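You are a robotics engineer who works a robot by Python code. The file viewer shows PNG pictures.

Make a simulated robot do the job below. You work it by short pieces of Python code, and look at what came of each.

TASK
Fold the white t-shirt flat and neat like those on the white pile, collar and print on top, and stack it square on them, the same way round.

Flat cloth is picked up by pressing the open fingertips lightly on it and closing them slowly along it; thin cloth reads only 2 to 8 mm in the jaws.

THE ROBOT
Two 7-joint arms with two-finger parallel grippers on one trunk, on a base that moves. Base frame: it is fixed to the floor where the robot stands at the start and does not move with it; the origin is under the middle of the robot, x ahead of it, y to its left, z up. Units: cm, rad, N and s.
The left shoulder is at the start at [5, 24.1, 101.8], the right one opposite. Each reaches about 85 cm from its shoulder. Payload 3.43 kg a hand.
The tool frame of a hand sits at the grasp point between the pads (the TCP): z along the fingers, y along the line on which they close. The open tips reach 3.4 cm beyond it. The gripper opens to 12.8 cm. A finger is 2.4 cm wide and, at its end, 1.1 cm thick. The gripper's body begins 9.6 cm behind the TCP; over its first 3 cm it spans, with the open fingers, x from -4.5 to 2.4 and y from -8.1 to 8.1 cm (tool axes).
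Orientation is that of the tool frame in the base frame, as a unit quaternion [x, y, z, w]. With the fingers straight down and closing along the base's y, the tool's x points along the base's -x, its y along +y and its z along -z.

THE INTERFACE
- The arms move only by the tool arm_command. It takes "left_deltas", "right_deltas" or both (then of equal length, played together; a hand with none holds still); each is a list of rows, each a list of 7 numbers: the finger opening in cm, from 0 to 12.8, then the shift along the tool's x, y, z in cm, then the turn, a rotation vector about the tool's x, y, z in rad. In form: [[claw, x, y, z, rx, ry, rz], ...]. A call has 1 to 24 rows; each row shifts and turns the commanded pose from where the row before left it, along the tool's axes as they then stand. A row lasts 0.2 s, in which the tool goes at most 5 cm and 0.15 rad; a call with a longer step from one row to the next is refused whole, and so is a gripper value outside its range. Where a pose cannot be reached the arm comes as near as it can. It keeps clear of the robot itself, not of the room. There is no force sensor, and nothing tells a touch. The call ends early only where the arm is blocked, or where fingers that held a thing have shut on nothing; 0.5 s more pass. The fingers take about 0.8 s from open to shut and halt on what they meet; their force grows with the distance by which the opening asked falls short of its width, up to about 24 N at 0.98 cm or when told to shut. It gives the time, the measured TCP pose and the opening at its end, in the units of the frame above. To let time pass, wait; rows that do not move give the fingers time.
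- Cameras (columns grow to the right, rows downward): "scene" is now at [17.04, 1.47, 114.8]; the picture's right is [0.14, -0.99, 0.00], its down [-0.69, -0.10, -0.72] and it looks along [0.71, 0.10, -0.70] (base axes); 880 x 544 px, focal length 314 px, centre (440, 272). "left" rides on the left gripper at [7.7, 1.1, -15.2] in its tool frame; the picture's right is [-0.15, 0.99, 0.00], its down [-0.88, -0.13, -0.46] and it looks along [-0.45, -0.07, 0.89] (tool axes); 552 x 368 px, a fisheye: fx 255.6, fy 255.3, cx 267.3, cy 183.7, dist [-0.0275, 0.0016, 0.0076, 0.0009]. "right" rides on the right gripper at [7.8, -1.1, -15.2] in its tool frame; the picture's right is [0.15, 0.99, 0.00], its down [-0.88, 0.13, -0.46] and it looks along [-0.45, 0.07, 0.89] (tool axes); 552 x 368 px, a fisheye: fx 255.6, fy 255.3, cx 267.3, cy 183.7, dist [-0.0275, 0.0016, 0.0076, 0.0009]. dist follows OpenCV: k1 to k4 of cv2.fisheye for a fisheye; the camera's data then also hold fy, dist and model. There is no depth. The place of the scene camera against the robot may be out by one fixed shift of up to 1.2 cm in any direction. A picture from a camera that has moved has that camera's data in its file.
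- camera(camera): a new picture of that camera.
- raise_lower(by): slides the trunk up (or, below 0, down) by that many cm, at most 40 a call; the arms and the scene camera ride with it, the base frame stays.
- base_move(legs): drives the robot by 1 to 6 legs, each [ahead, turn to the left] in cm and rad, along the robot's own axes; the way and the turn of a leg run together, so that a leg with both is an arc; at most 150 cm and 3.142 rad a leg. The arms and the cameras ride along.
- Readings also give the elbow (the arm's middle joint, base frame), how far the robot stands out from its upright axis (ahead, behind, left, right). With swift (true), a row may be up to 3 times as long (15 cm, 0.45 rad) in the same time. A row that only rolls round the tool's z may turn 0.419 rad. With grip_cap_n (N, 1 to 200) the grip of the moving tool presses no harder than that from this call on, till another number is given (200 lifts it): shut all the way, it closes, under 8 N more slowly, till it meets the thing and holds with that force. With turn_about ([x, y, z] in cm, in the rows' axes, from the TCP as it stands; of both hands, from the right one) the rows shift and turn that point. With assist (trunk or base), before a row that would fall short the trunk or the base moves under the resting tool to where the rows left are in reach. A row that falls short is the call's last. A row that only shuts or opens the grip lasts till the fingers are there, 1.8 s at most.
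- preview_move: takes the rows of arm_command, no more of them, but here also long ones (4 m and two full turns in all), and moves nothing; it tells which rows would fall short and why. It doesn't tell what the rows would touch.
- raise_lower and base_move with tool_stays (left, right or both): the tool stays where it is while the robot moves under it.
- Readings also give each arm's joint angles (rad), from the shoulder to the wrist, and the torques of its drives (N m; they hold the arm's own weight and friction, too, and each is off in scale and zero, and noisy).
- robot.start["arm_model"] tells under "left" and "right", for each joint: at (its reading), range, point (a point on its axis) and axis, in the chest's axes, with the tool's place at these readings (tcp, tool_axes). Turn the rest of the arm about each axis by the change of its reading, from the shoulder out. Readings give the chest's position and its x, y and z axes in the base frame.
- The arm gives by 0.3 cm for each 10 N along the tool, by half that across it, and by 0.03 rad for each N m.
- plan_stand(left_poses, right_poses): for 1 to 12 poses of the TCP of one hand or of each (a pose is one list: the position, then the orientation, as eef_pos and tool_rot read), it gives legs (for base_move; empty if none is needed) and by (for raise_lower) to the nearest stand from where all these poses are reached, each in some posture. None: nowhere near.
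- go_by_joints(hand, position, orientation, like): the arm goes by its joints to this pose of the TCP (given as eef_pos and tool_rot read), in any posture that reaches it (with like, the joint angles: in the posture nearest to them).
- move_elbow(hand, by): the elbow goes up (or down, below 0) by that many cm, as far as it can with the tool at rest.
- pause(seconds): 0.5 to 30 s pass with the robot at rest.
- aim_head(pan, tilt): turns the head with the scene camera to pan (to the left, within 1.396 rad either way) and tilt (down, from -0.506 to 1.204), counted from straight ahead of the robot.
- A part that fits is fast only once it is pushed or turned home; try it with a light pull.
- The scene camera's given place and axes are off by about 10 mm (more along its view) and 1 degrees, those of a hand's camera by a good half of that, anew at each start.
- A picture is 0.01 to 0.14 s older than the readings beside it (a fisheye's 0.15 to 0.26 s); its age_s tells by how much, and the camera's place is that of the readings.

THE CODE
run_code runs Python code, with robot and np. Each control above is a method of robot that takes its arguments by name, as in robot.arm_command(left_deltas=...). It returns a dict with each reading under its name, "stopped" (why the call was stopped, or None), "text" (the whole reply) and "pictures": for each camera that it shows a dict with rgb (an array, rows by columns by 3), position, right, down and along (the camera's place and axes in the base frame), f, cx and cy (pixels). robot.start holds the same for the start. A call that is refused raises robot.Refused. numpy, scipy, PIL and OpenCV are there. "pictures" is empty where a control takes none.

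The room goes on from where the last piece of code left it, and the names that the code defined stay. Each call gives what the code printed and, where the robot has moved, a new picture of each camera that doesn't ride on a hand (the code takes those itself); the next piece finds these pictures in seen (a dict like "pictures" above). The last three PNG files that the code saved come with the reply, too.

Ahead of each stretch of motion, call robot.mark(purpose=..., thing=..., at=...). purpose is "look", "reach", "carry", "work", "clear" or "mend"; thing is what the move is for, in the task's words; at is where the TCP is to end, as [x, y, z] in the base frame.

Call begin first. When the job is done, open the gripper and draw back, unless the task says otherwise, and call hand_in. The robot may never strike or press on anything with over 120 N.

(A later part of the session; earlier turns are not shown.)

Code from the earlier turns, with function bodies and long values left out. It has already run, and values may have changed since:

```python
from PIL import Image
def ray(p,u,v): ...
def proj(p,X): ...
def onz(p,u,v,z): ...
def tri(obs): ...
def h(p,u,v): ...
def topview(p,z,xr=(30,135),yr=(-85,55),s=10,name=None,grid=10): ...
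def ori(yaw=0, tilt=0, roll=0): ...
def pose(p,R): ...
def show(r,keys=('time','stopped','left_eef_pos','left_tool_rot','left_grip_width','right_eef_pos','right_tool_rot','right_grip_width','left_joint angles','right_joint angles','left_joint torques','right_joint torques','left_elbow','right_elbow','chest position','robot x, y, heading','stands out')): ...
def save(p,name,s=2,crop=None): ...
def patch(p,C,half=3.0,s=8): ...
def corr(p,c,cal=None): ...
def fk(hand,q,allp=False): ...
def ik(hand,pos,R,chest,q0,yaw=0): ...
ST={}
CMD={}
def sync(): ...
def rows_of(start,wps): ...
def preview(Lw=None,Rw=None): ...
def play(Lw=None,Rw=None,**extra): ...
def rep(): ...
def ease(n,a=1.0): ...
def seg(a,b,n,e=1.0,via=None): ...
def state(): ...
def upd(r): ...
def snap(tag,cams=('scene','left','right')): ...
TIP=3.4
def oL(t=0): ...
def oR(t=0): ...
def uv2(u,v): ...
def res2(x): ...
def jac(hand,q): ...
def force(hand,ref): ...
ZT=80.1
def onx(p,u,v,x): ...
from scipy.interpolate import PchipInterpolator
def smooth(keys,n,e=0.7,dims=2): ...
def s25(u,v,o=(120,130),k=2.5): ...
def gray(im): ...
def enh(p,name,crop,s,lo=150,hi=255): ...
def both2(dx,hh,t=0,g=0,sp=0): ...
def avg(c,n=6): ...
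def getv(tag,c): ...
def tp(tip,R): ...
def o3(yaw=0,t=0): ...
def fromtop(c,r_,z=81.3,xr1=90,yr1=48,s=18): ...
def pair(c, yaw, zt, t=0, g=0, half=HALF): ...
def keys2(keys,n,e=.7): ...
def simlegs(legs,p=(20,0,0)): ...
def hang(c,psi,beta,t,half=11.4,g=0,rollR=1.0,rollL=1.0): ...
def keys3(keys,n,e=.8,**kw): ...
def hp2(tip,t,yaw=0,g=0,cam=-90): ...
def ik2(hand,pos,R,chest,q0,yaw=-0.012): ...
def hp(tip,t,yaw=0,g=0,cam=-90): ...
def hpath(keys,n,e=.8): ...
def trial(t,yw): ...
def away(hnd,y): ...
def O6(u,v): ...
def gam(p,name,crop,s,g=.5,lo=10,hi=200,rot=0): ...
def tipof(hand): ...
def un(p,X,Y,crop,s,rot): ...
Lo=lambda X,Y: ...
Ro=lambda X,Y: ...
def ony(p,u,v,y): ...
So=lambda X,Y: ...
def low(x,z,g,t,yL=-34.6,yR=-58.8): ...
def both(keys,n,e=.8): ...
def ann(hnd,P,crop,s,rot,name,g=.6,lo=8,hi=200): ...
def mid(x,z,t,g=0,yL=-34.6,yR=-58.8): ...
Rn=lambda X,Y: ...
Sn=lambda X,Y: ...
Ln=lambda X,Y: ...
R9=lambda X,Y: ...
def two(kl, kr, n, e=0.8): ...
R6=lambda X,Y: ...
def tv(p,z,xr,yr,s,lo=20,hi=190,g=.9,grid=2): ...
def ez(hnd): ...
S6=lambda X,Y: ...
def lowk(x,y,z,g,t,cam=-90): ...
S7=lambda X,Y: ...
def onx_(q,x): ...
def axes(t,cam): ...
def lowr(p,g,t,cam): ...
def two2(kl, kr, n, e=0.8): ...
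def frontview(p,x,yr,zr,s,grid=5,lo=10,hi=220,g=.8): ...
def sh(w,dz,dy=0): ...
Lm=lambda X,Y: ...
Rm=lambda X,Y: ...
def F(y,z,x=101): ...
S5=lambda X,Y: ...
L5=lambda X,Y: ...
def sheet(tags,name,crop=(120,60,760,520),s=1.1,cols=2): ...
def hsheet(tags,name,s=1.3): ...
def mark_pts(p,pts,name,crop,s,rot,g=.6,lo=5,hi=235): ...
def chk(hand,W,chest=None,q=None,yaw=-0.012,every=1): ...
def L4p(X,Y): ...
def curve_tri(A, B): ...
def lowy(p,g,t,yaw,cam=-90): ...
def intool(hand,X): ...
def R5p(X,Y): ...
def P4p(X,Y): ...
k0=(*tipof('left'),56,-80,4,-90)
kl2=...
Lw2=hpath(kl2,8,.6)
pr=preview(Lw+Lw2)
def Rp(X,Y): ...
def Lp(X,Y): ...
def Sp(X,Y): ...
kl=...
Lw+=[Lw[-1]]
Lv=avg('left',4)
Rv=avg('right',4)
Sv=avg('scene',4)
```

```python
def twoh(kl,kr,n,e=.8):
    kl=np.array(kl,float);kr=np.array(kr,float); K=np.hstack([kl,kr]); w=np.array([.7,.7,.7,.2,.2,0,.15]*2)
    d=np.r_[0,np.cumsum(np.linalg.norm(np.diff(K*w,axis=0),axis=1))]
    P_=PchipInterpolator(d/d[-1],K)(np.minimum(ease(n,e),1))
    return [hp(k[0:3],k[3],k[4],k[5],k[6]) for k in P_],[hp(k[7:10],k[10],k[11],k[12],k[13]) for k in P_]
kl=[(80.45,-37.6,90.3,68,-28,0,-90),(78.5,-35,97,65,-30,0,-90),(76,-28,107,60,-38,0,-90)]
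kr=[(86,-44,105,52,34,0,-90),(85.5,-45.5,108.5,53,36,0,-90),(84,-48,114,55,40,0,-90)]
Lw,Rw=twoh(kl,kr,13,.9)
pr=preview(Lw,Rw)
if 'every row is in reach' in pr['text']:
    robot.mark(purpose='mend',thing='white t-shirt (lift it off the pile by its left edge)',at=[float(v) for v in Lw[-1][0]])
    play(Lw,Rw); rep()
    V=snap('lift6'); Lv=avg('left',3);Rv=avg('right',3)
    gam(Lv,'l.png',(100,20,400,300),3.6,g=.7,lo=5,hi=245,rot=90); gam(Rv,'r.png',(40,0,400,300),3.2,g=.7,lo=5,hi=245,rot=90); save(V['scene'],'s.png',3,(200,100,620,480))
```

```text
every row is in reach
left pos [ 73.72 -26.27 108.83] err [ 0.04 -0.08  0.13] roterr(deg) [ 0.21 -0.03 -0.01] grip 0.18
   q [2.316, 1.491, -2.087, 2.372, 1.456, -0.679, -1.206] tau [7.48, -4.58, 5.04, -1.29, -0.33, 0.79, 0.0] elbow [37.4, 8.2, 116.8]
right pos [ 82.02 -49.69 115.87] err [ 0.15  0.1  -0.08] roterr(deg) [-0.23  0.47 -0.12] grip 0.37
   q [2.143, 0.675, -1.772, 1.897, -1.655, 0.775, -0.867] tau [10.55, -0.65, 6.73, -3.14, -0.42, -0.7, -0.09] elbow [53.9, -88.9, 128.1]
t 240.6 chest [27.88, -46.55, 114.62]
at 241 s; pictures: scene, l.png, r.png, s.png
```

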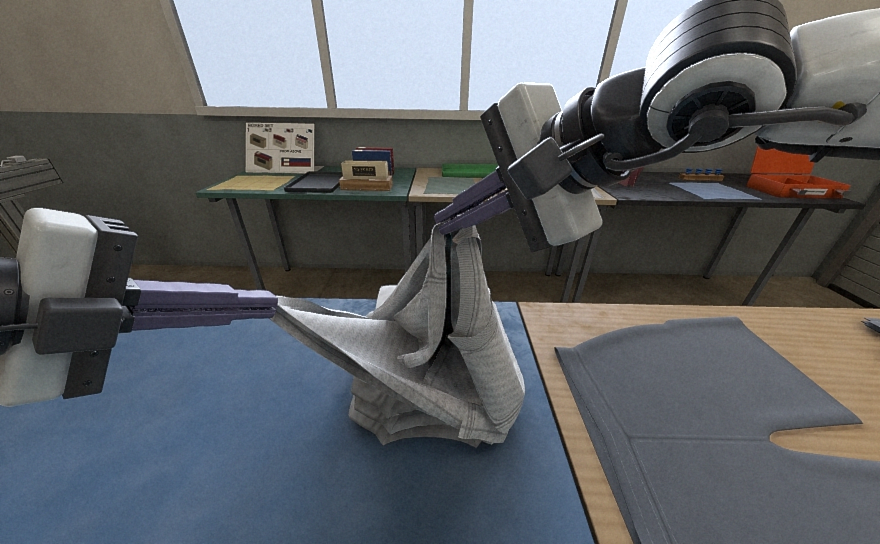

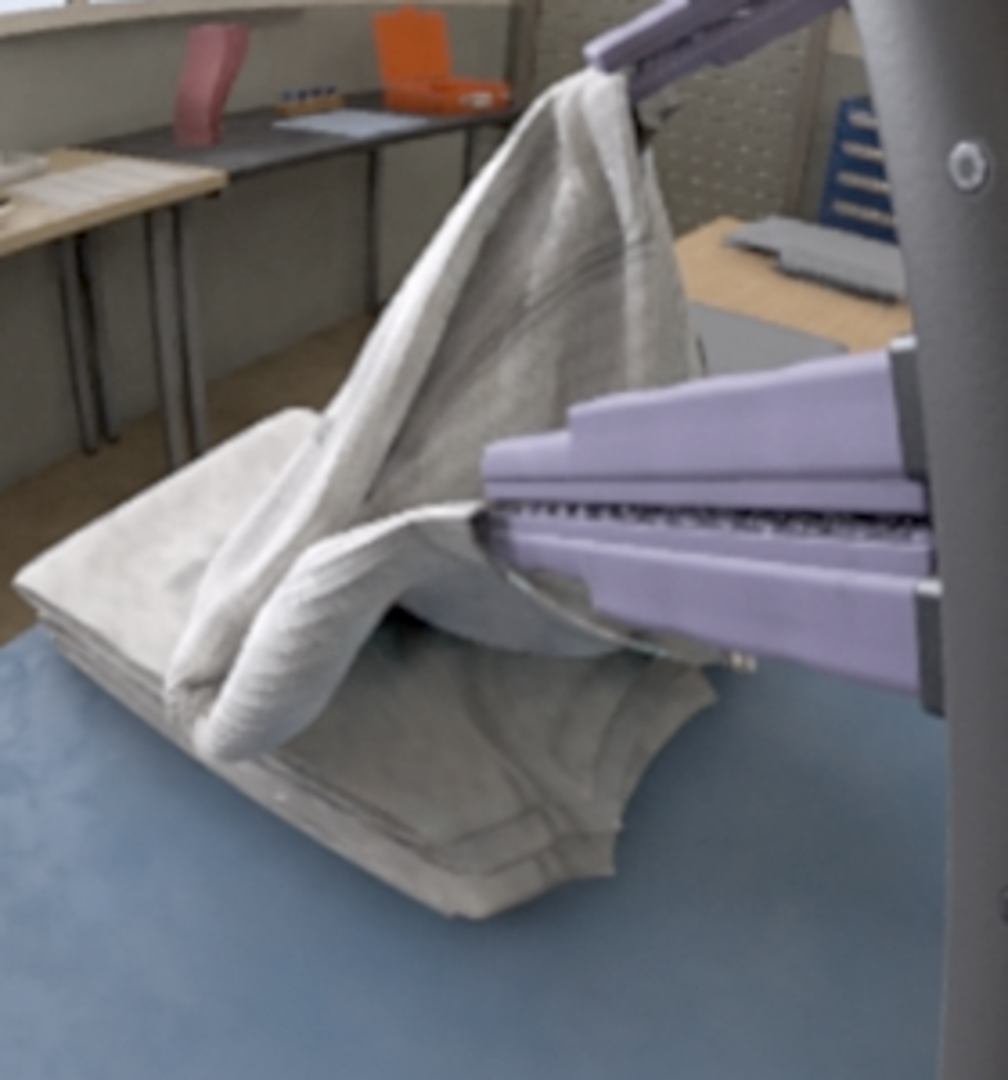

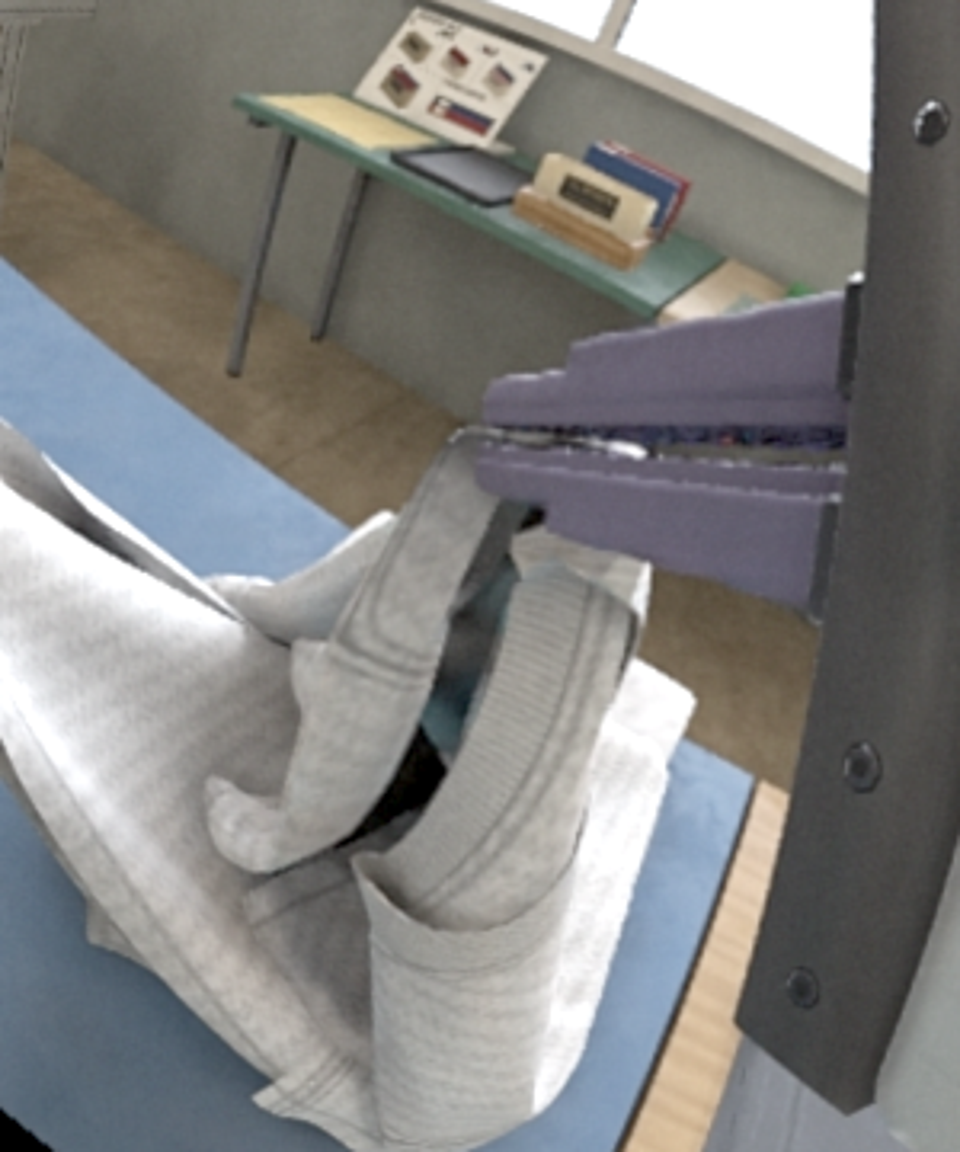

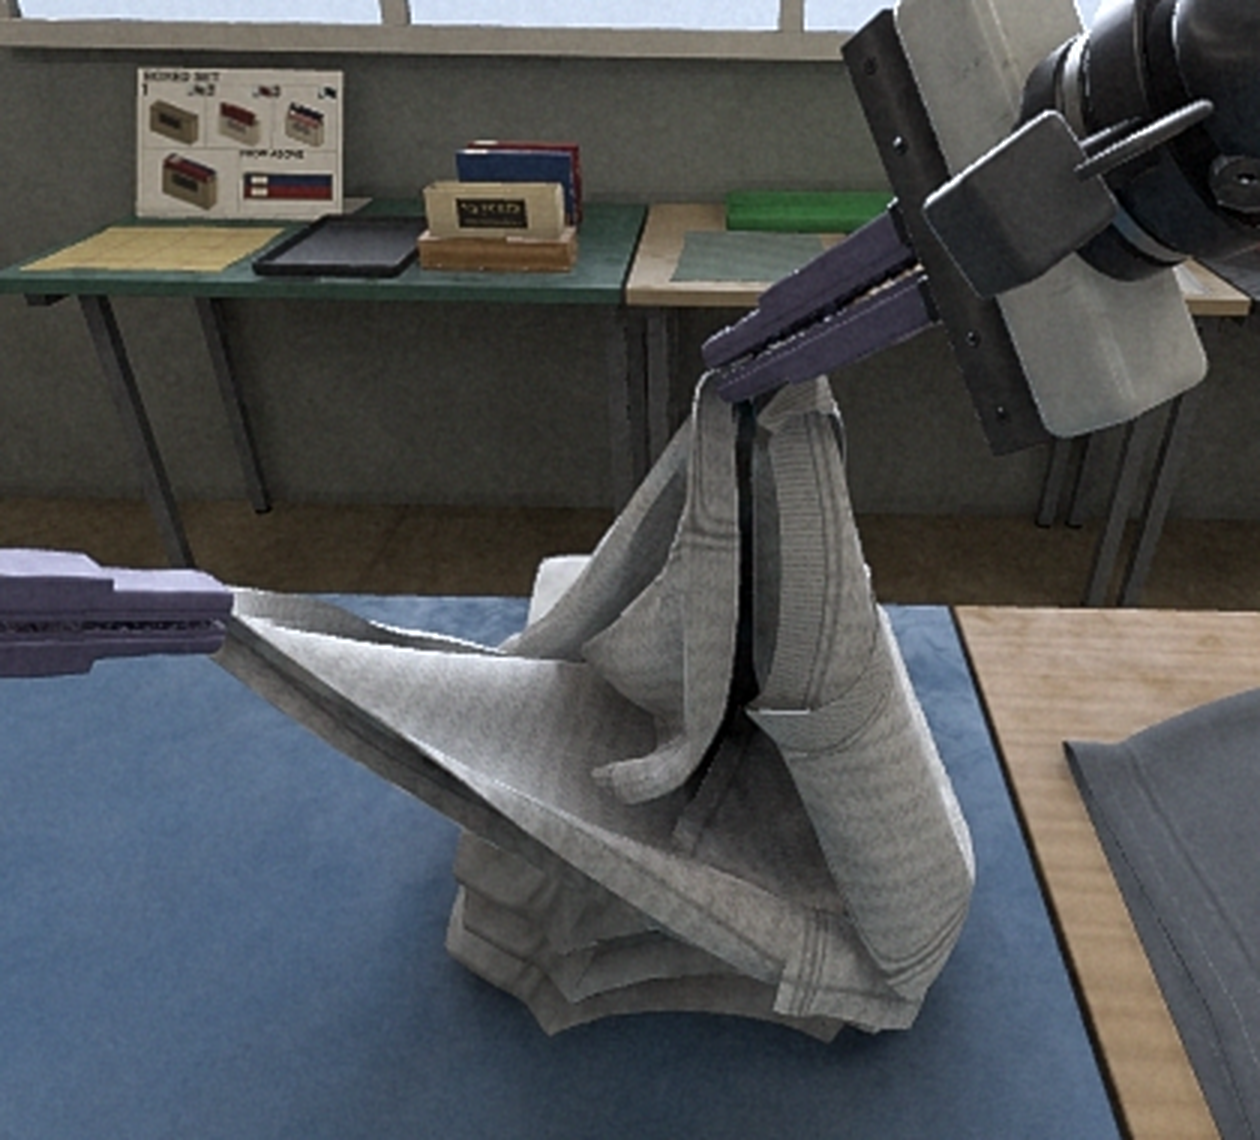

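```python
S0=getv('start','scene'); S1=getv('fwd','scene'); S2=corr(V['scene'],'scene')
save(S0,'a.png',1.5); save(getv('turn3','scene'),'b.png',1.5)
kl=[(76,-28,107,60,-38,0,-90),(74,-21.5,121,62,-42,0,-90),(72.5,-14,134,66,-44,0,-90),(72,-9,141,68,-45,0,-90)]
kr=[(84,-48,114,55,40,0,-90),(79,-52,125,60,43,0,-90),(74.5,-61,132.5,64,45,0,-90),(72,-71,135,66,45,0,-90)]
Lw,Rw=twoh(kl,kr,20,.9)
chk('left',Lw,every=5);chk('right',Rw,every=5)
pr=preview(Lw,Rw)
```

```text
0 [ 75.9 -27.8 107.4] [ 2.32  1.5  -2.08  2.37  1.48 -0.69 -1.23] err 0.0 elbow [ 37.   8. 117.]
5 [ 74.7 -24.3 115.4] [ 2.47  1.55 -1.94  2.22  1.88 -0.91 -1.52] err 0.0 elbow [ 36.   8. 116.]
10 [ 73.1 -17.6 128.2] [ 2.62  1.48 -1.78  1.85  2.18 -1.24 -1.74] err 0.0 elbow [ 36.   8. 119.]
15 [ 72.2 -11.2 138.1] [ 2.67  1.31 -1.67  1.39  2.29 -1.48 -1.89] err 0.0 elbow [ 38.   7. 123.]
19 [ 72.  -9. 141.] [ 2.67  1.24 -1.63  1.21  2.3  -1.58 -1.95] err 0.0 elbow [ 39.   6. 125.]
0 [ 83.8 -48.  114.4] [ 2.15  0.69 -1.77  1.91 -1.66  0.77 -0.86] err 0.0 elbow [ 54. -89. 128.]
5 [ 81.  -49.9 121. ] [ 2.24  0.79 -1.67  1.93 -1.49  0.84 -0.99] err 0.0 elbow [ 51. -91. 129.]
10 [ 76.5 -56.1 129.5] [ 2.33  0.98 -1.53  1.91 -1.23  0.99 -1.23] err 0.0 elbow [ 46. -96. 128.]
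15 [ 73.  -66.1 134.1] [ 2.38  1.2  -1.43  1.82 -1.03  1.18 -1.49] err 0.0 elbow [ 41. -99. 124.]
19 [ 72. -71. 135.] [ 2.39  1.28 -1.4   1.75 -0.97  1.27 -1.6 ] err 0.0 elbow [  39. -100.  123.]
every row is in reach
at 241 s; pictures: scene, a.png, b.png
```

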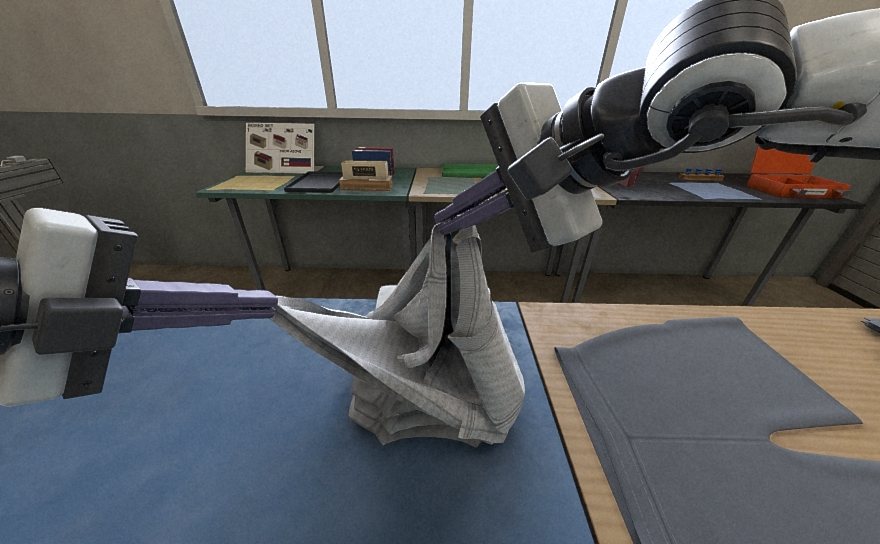

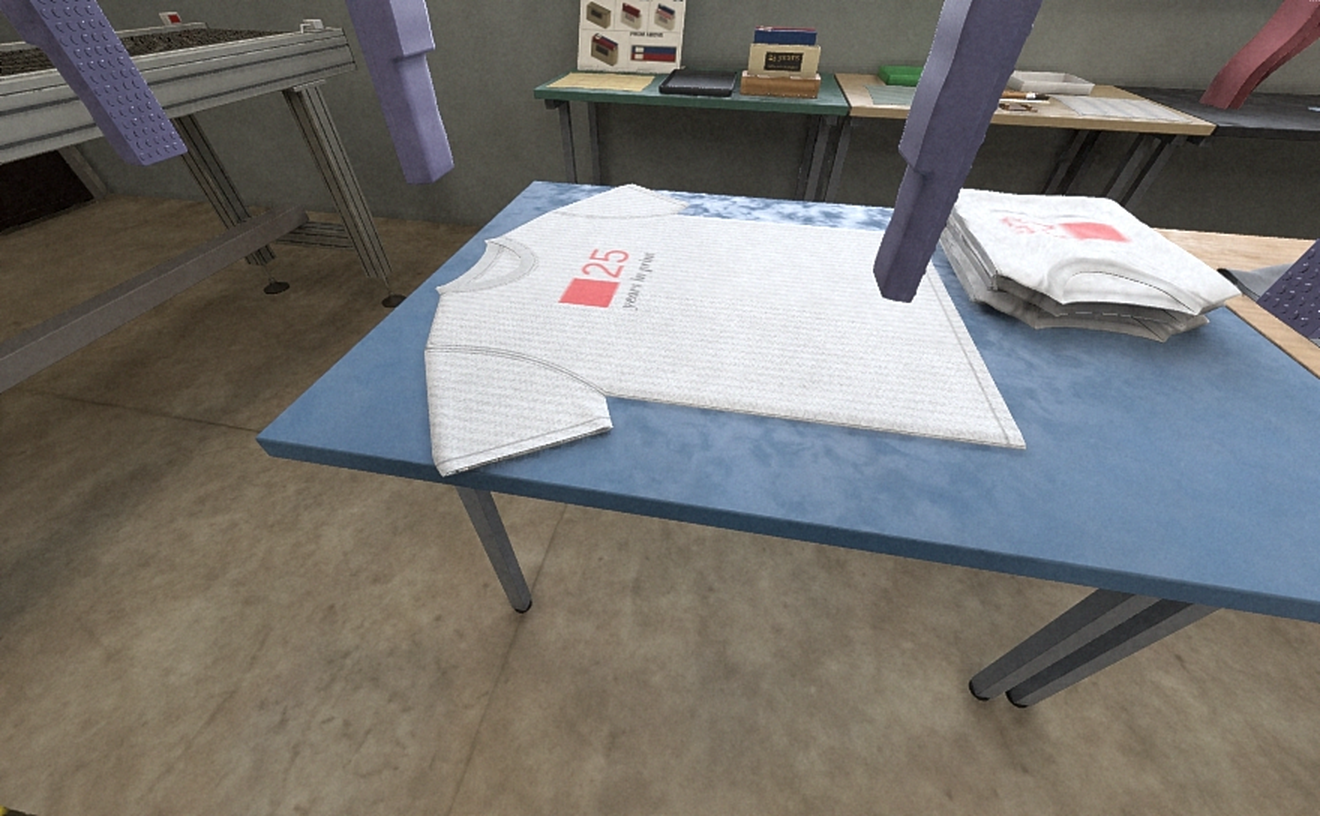

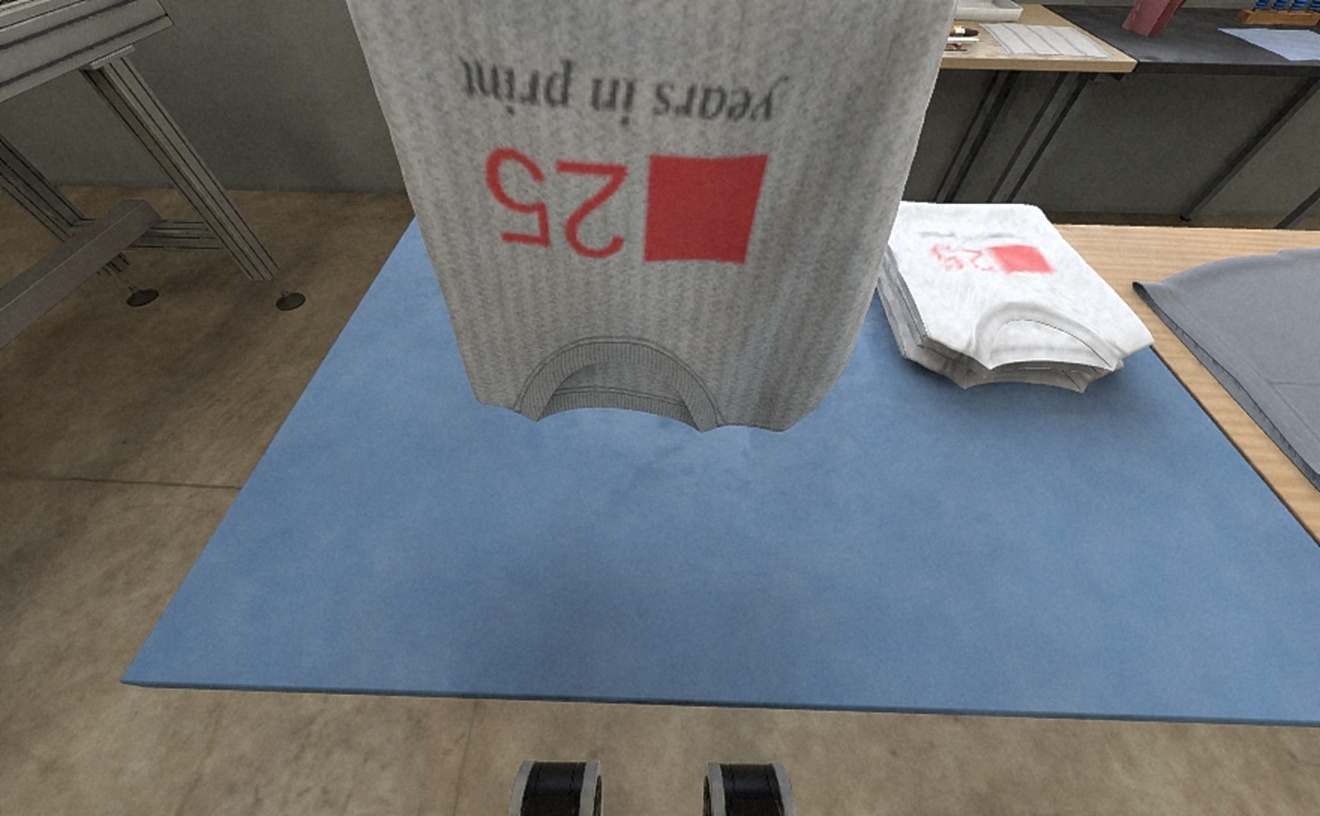

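```python
Tn=getv('turn3','scene'); print('conveyor feet',onz(Tn,290/1.5,300/1.5,1),onz(Tn,142/1.5,297/1.5,1))
robot.mark(purpose='mend',thing='white t-shirt (let it hang open)',at=[float(v) for v in Lw[-1][0]])
play(Lw,Rw); rep()
V=snap('hang7'); Lv=avg('left',3);Rv=avg('right',3)
gam(Lv,'l.png',(0,0,552,368),2.4,g=.7,lo=5,hi=245,rot=90); gam(Rv,'r.png',(0,0,552,368),2.4,g=.7,lo=5,hi=245,rot=90); gam(V['scene'],'s.png',(0,0,880,544),1.6,g=.7,lo=5,hi=230)
```

```text
conveyor feet [184.07 146.81   1.  ] [184.76 205.93   1.  ]
left pos [ 69.9   -7.07 142.44] err [ 0.13 -0.3   0.17] roterr(deg) [ 0.51  0.19 -0.04] grip 0.18
   q [2.646, 1.227, -1.599, 1.204, 2.279, -1.587, -1.944] tau [7.1, -8.87, 3.13, -0.12, 0.18, 1.13, -0.01] elbow [39.5, 5.9, 125.5]
right pos [ 69.94 -73.   136.45] err [0.14 0.2  0.07] roterr(deg) [-0.22  0.38  0.31] grip 0.37
   q [2.388, 1.267, -1.408, 1.738, -0.963, 1.274, -1.607] tau [5.75, -6.52, 4.75, -2.83, -0.09, -1.01, -0.1] elbow [39.5, -99.8, 123.0]
t 245.9 chest [27.87, -46.55, 114.65]
at 248 s; pictures: scene, l.png, r.png, s.png
```

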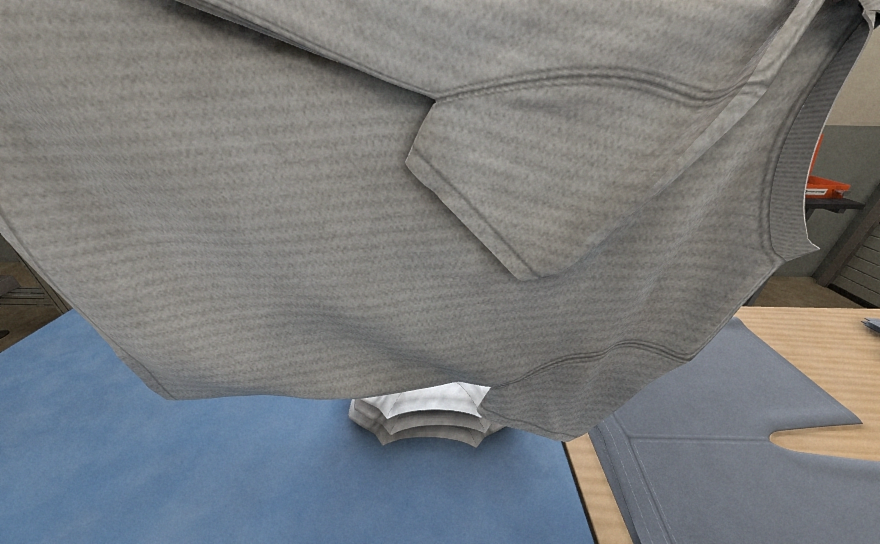

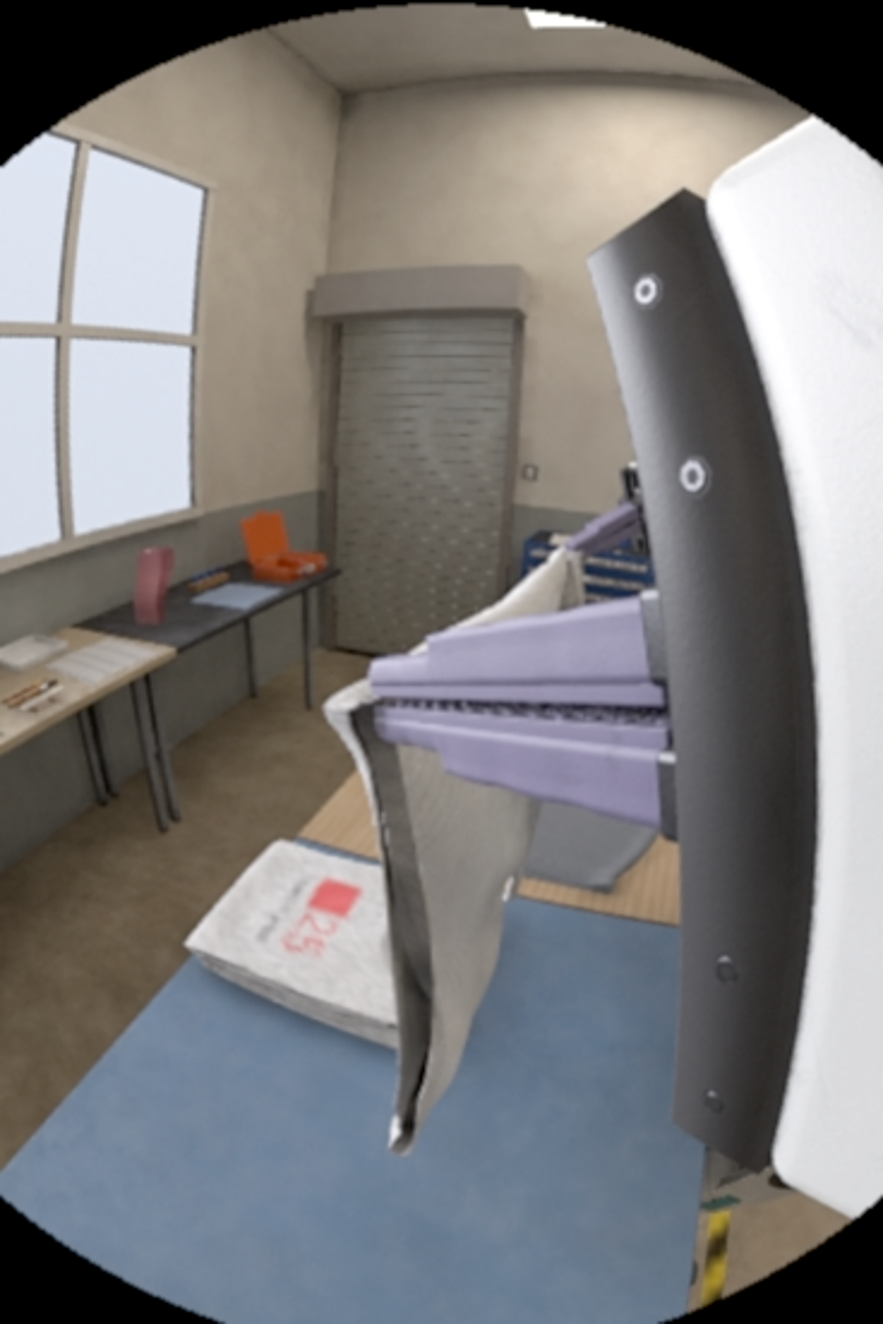

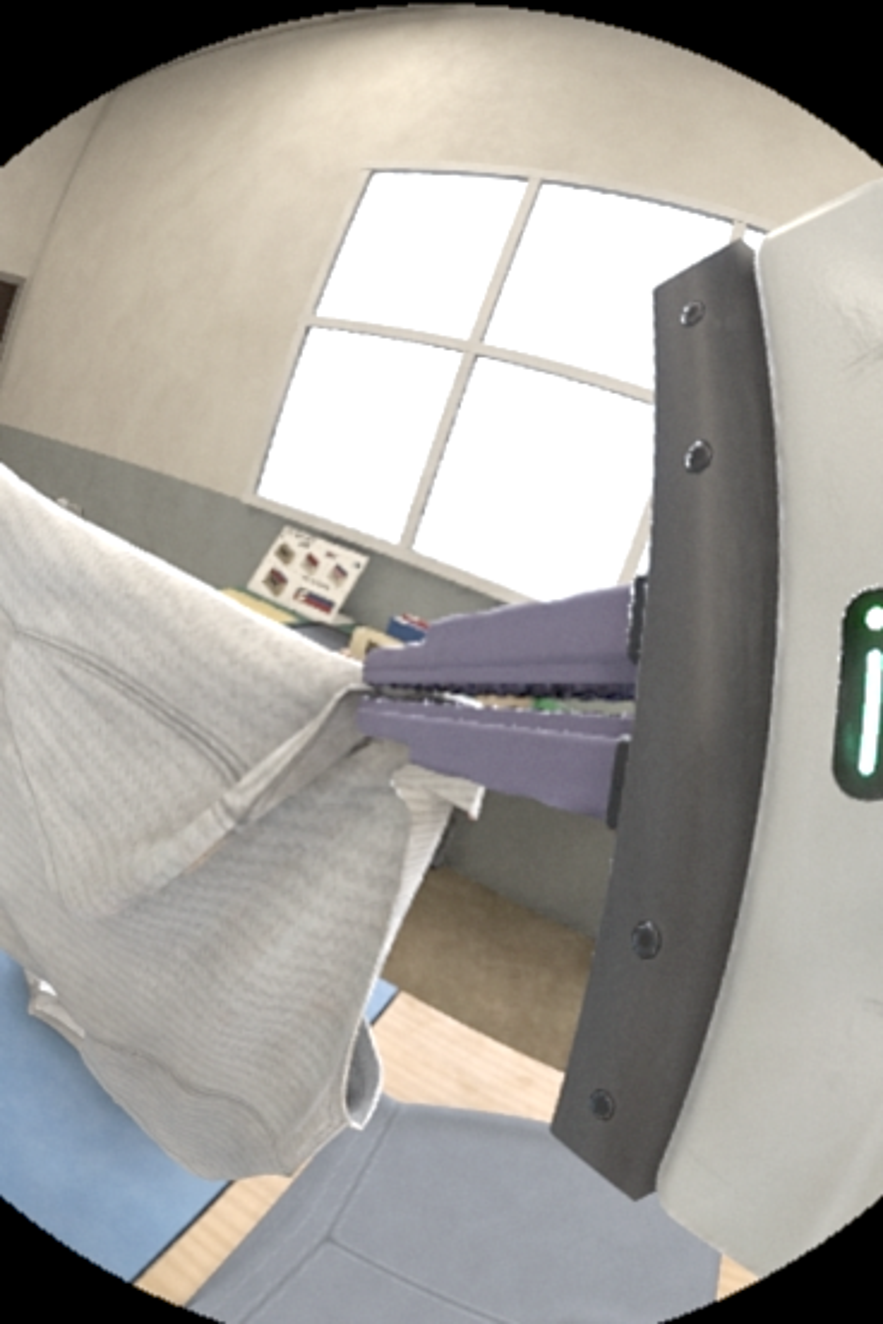

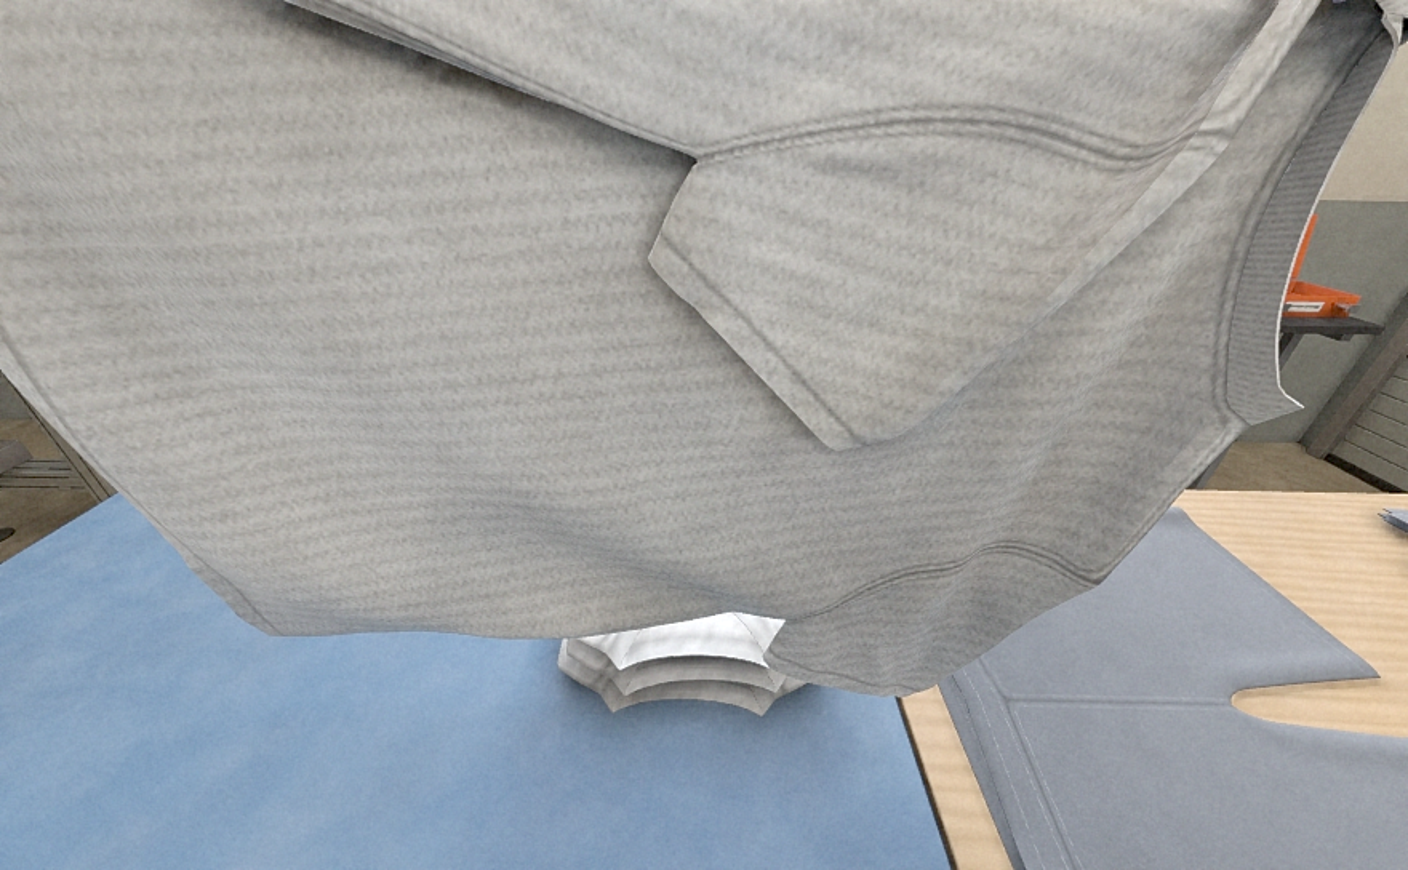

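```python
Sv=avg('scene',2)
Image.fromarray(frontview(Sv,72,(-85,0),(80,145),14)).save('f.png')
print(ST['robot x, y, heading'],ST['stands out'])
p0=tuple(ST['robot x, y, heading'])
legs=[[-18,0.55],[8,0.95],[40,0],[13,-1.486]]
x,y,th=simlegs(legs,p0); legs[2][0]+=(6-y)/np.sin(1.486); print(legs); simlegs(legs,p0)
```

```text
[27.61, -46.4, -0.014] [46.0, 28.0, 60.0, 59.0]
10.4 -51.0 0.536
14.5 -44.5 1.486
17.9 -4.6 1.486
26.6 3.4 0.0
[[-18, 0.55], [8, 0.95], [np.float64(42.60537005636221), 0], [13, -1.486]]
10.4 -51.0 0.536
14.5 -44.5 1.486
18.1 -2.0 1.486
26.9 6.0 0.0
at 248 s; pictures: f.png
```

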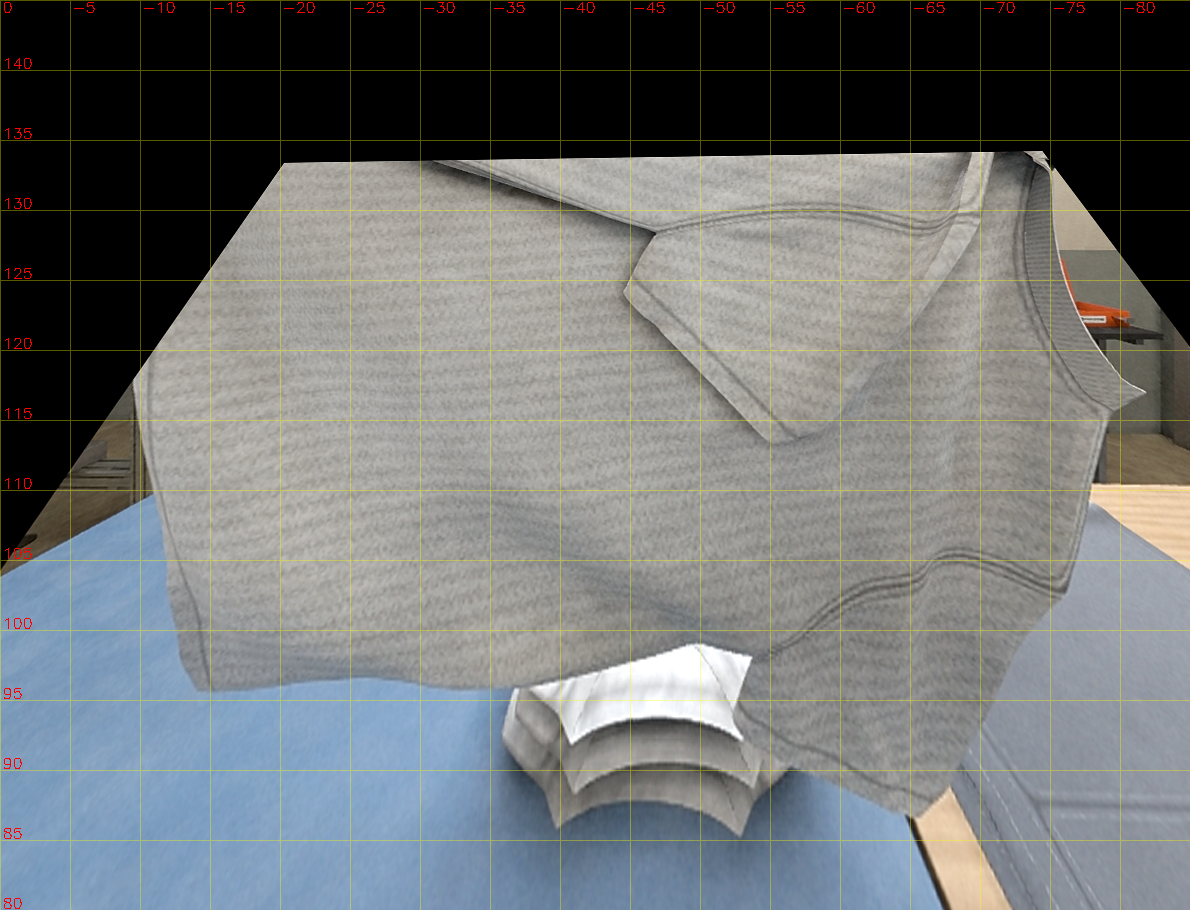

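```python
legs=[[-18,0.55],[7,1.0],[42,0],[12,-1.536]]
x,y,th=simlegs(legs,p0); legs[2][0]+=(6-y)/np.sin(1.536); simlegs(legs,p0)
robot.mark(purpose='carry',thing='white t-shirt (to the free part of the table)',at=[66,44.5,142.4])
play(hpath([(72,-9,141,68,-45,0,-90),(72,-9.8,141,68,-45,0,-90)],2,0))
r=upd(robot.base_move(legs=[[float(a),float(b)] for a,b in legs])); print(r['stopped'],r['text'][:600]); sync(); rep(); print(tipof('left'),tipof('right'),ST['robot x, y, heading'])
V=snap('arrive7'); gam(V['left'],'l.png',(0,0,552,368),2,g=.7,lo=5,hi=245,rot=90); gam(V['right'],'r.png',(0,0,552,368),2,g=.7,lo=5,hi=245,rot=90)
```

```text
10.4 -51.0 0.536
13.9 -45.2 1.536
15.3 -3.2 1.536
23.1 4.3 0.0
10.4 -51.0 0.536
13.9 -45.2 1.536
15.4 -1.5 1.536
23.2 6.0 0.0
None time: 258.9
left_eef_pos: [65.13, 44.11, 142.43]
left_tool_rot: [0.766, 0.323, 0.217, 0.512]
left_grip_width: 0.16
left_joint angles: [2.634, 1.229, -1.583, 1.234, 2.274, -1.571, -1.922]
left_joint torques: [7.37, -8.75, 3.29, -0.29, 0.27, 1.05, -0.11]
left_elbow: [34.6, 57.4, 125.4]
right_eef_pos: [66.07, -20.99, 136.4]
right_tool_rot: [0.317, 0.778, 0.503, 0.206]
right_grip_width: 0.35
right_joint angles: [2.384, 1.271, -1.403, 1.751, -0.976, 1.265, -1.597]
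right_joint torques: [4.78, -6.63, 5.1, -2.54, -0.02, -1.08, -0.06]
right_elbow: [36.01, -48.3, 122.9]
trunk travel left (down, up): [-3
left pos [ 65.13  44.11 142.43] err [0. 0. 0.] roterr(deg) [0. 0. 0.] grip 0.16
   q [2.634, 1.229, -1.583, 1.234, 2.274, -1.571, -1.922] tau [7.37, -8.75, 3.29, -0.29, 0.27, 1.05, -0.11] elbow [34.6, 57.4, 125.4]
right pos [ 66.07 -20.99 136.4 ] err [0. 0. 0.] roterr(deg) [0. 0. 0.] grip 0.35
   q [2.384, 1.271, -1.403, 1.751, -0.976, 1.265, -1.597] tau [4.78, -6.63, 5.1, -2.54, -0.02, -1.08, -0.06] elbow [36.01, -48.3, 122.9]
t 258.9 chest [23.6, 4.81, 114.66]
[ 67.38  41.92 141.13] [ 68.24 -18.78 135.01] [23.81, 4.33, 0.001]
at 260 s; pictures: scene, l.png, r.png
```

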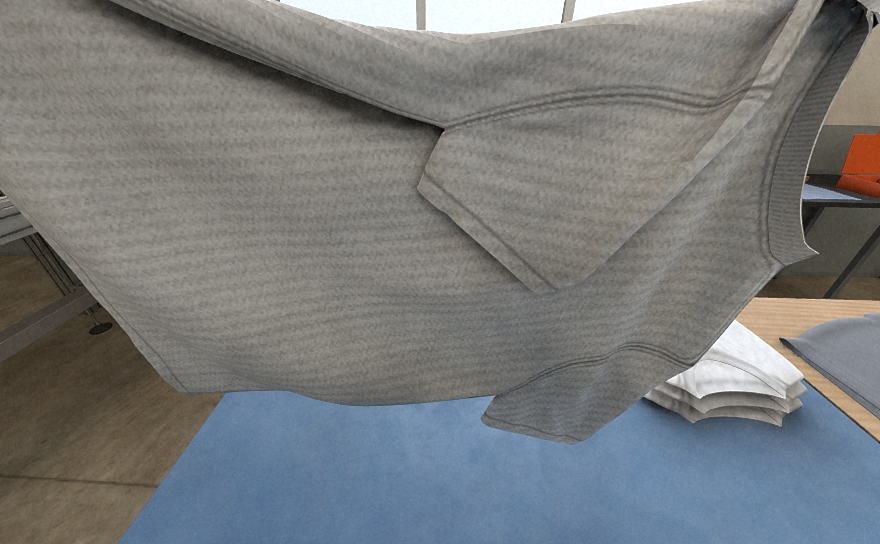

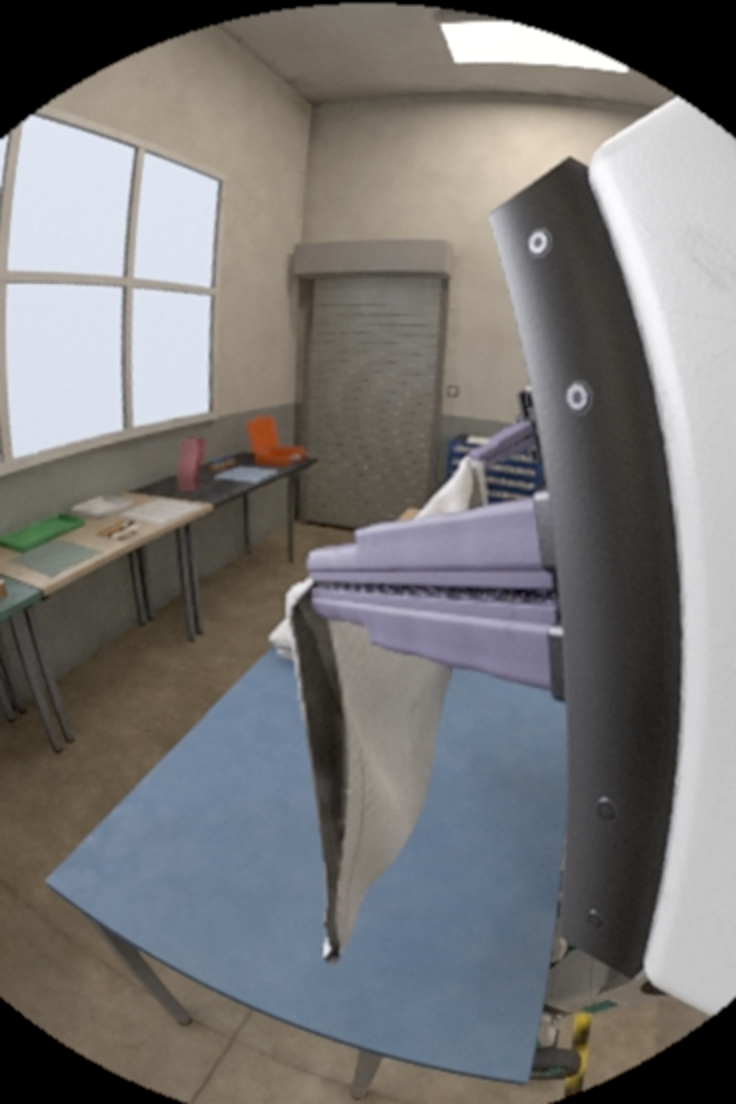

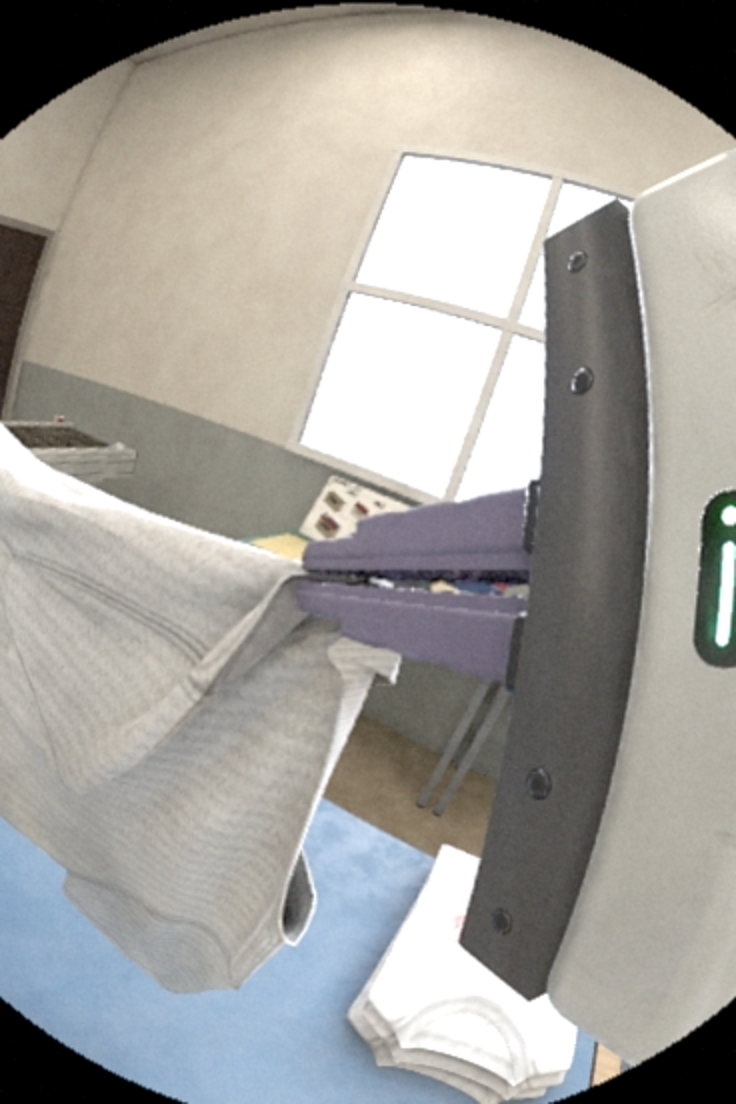

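```python
al=np.radians(5); nn=np.array([np.cos(al),np.sin(al)])
PR=np.array([55,-21.5]); PL=np.array([42.3,39.2])
def laykey(dR,hR,dL,hL,tR,yR,tL,yL,D=61.8):
    r=np.r_[PR+dR*nn,ZT+hR]; l=np.r_[PL+dL*nn,ZT+hL]
    l[1]=r[1]+np.sqrt(D**2-(l[0]-r[0])**2-(l[2]-r[2])**2)
    return (*l,tL,yL,0,-90),(*r,tR,yR,0,-90)
def curkey(hand):
    p,R,g=CMD[hand]; f=R.apply([0,0,1]); return (*tipof(hand),np.degrees(np.arccos(-f[2])),np.degrees(np.arctan2(f[1],f[0])),g,-90)
print(curkey('left'),curkey('right'))
K=[laykey(30,54.5,37.3,61,70,37,72,-33),laykey(42.5,53,49.8,59.8,73,30,76,-22),laykey(45,50,52.3,57,73,29,77,-20)]
L1,R1=twoh([curkey('left')]+[k[0] for k in K],[curkey('right')]+[k[1] for k in K],18,1.0)
K2=[K[-1],laykey(41.5,45,48.85,52.3,71,31,75,-23),laykey(35,37.5,42.35,44.8,68,38,70,-31),laykey(25,26.5,32.35,33.8,63,50,63,-44)]
L2,R2=twoh([k[0] for k in K2],[k[1] for k in K2],16,.6)
K3=[K2[-1],laykey(15,16.5,22.35,23.8,58,60,57,-55),laykey(8,9.5,14.5,16,55,68,53,-64),laykey(3.5,5,7.5,9,53,73,50,-72),laykey(2.5,4,.7,2,52,75,48,-78)]
L3,R3=twoh([k[0] for k in K3],[k[1] for k in K3],20,.6)
chk('left',L1+L2+L3,yaw=0,every=6);chk('right',R1+R2+R3,yaw=0,every=6)
print([round(np.linalg.norm(a[0]+a[1].apply([0,0,TIP])-b[0]-b[1].apply([0,0,TIP])),1) for a,b in zip(L1+L2+L3,R1+R2+R3)])
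pr=preview((L1+L2+L3)[2::3],(R1+R2+R3)[2::3])
```

```text
(np.float64(67.38414958043342), np.float64(41.92040948978225), np.float64(141.13211592713517), np.float64(67.55907812790511), np.float64(-44.16766013109458), np.float64(0.0), -90) (np.float64(68.24144438074424), np.float64(-18.775679442439106), np.float64(135.00658198314454), np.float64(65.80591747060642), np.float64(45.56011796091942), np.float64(0.0), -90)
0 [ 67.6  41.9 141.1] [ 2.63  1.23 -1.58  1.23  2.27 -1.56 -1.92] err 0.0 elbow [ 35.  57. 125.]
6 [ 75.8  42.2 141.1] [ 2.54  1.16 -1.63  1.2   2.2  -1.34 -1.92] err 0.0 elbow [ 37.  57. 126.]
12 [ 90.2  43.2 140.3] [ 2.35  0.95 -1.7   1.    2.1  -0.98 -1.9 ] err 0.0 elbow [ 43.  53. 128.]
18 [ 93.9  43.5 136.3] [ 2.26  0.96 -1.73  1.06  2.06 -0.82 -1.87] err 0.0 elbow [ 44.  53. 127.]
24 [ 86.4  42.8 127.1] [ 2.24  1.26 -1.74  1.43  2.11 -0.87 -1.94] err 0.0 elbow [ 38.  58. 121.]
30 [ 77.2  42.  116.8] [ 2.19  1.54 -1.77  1.67  2.24 -1.01 -2.18] err 0.0 elbow [ 31.  60. 116.]
36 [ 71.9  41.6 111.2] [ 2.16  1.68 -1.8   1.78  2.28 -1.1  -2.32] err 0.0 elbow [ 28.  60. 113.]
42 [ 62.2  40.8 101.6] [ 2.1   1.93 -1.87  1.95  2.28 -1.25 -2.57] err 0.0 elbow [ 21.  59. 110.]
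48 [50.5 39.9 89.8] [ 2.42  2.34 -2.16  2.05  1.98 -1.67 -2.81] err 0.0 elbow [16. 52. 99.]
53 [43.  38.8 82.1] [ 2.38  2.56 -2.22  2.1   1.78 -1.82 -2.99] err 1.48 elbow [12. 47. 96.]
0 [ 68.6 -18.8 135. ] [ 2.38  1.27 -1.41  1.74 -0.98  1.26 -1.6 ] err 0.0 elbow [ 36. -48. 123.]
6 [ 80.4 -18.9 134.8] [ 2.26  1.09 -1.49  1.54 -1.11  1.06 -1.66] err 0.0 elbow [ 41. -46. 125.]
12 [ 95.6 -18.  133.5] [ 2.1   0.78 -1.55  1.13 -1.21  0.82 -1.73] err 0.0 elbow [ 49. -40. 127.]
18 [ 99.3 -17.6 129.2] [ 2.01  0.73 -1.57  1.08 -1.23  0.72 -1.75] err 0.0 elbow [ 51. -39. 125.]
24 [ 91.8 -18.3 119.8] [ 1.92  1.03 -1.6   1.5  -1.21  0.67 -1.77] err 0.0 elbow [ 45. -45. 121.]
30 [ 82.6 -19.1 109.5] [ 1.75  1.3  -1.58  1.77 -1.    0.68 -2.11] err 0.0 elbow [ 39. -49. 116.]
36 [ 77.1 -19.6 103.8] [ 1.66  1.43 -1.6   1.88 -0.89  0.71 -2.34] err 0.0 elbow [ 35. -50. 115.]
42 [ 67.7 -20.4  94.4] [ 1.55  1.61 -1.73  2.01 -0.76  0.75 -2.73] err 0.0 elbow [ 29. -50. 114.]
48 [ 58.7 -21.2  85.3] [ 2.06  1.77 -2.44  2.05 -0.87  0.87 -2.99] err 0.02 elbow [ 25. -50. 111.]
53 [ 57.5 -21.3  84.1] [ 2.17  1.81 -2.56  2.04 -0.94  0.92 -2.99] err 0.05 elbow [ 24. -50. 110.]
[np.float64(61.0), np.float64(61.0), np.float64(61.1), np.float64(61.2), np.float64(61.3), np.float64(61.4), np.float64(61.5), np.float64(61.7), np.float64(61.8), np.float64(61.9), np.float64(61.9), np.float64(61.9), np.float64(61.8), np.float64(61.8), np.float64(61.8), np.float64(61.8), np.float64(61.8), np.float64(61.8), np.float64(61.8), np.float64(61.8), np.float64(61.8), np.float64(61.8), np.float64(61.8), np.float64(61.8), np.float64(61.8), np.float64(61.8), np.float64(61.8), np.float64(61.8), np.float64(61.8), np.float64(61.8), np.float64(61.8), np.float64(61.8), np.float64(61.8), np.float64(61.8), np.float64(61.8), np.float64(61.8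), np.float64(61.8), np.float64(61.8), np.float64(61.8), np.float64(61.8), np.float64(61.8), np.float64(61.8), np.float64(61.8), np.float64(61.8), np.float64(61.8), np.float64(61.8), np.float64(61.8), np.float64(61.8), np.float64(61.8), np.float64(61.8), np.float64(61.7), np.float64(61.7), np.float64(61.7), np.float64(61.8)]
left hand would fall short: row 18 (row 18: joint 6, 7 at its end (1 is at the shoulder); short by 1.1 cm and 0.017 rad; another posture of the arm reaches the last pose; with assist the robot looks for a place from which the rows are in reach)
at 261 s; pictures: scene
```

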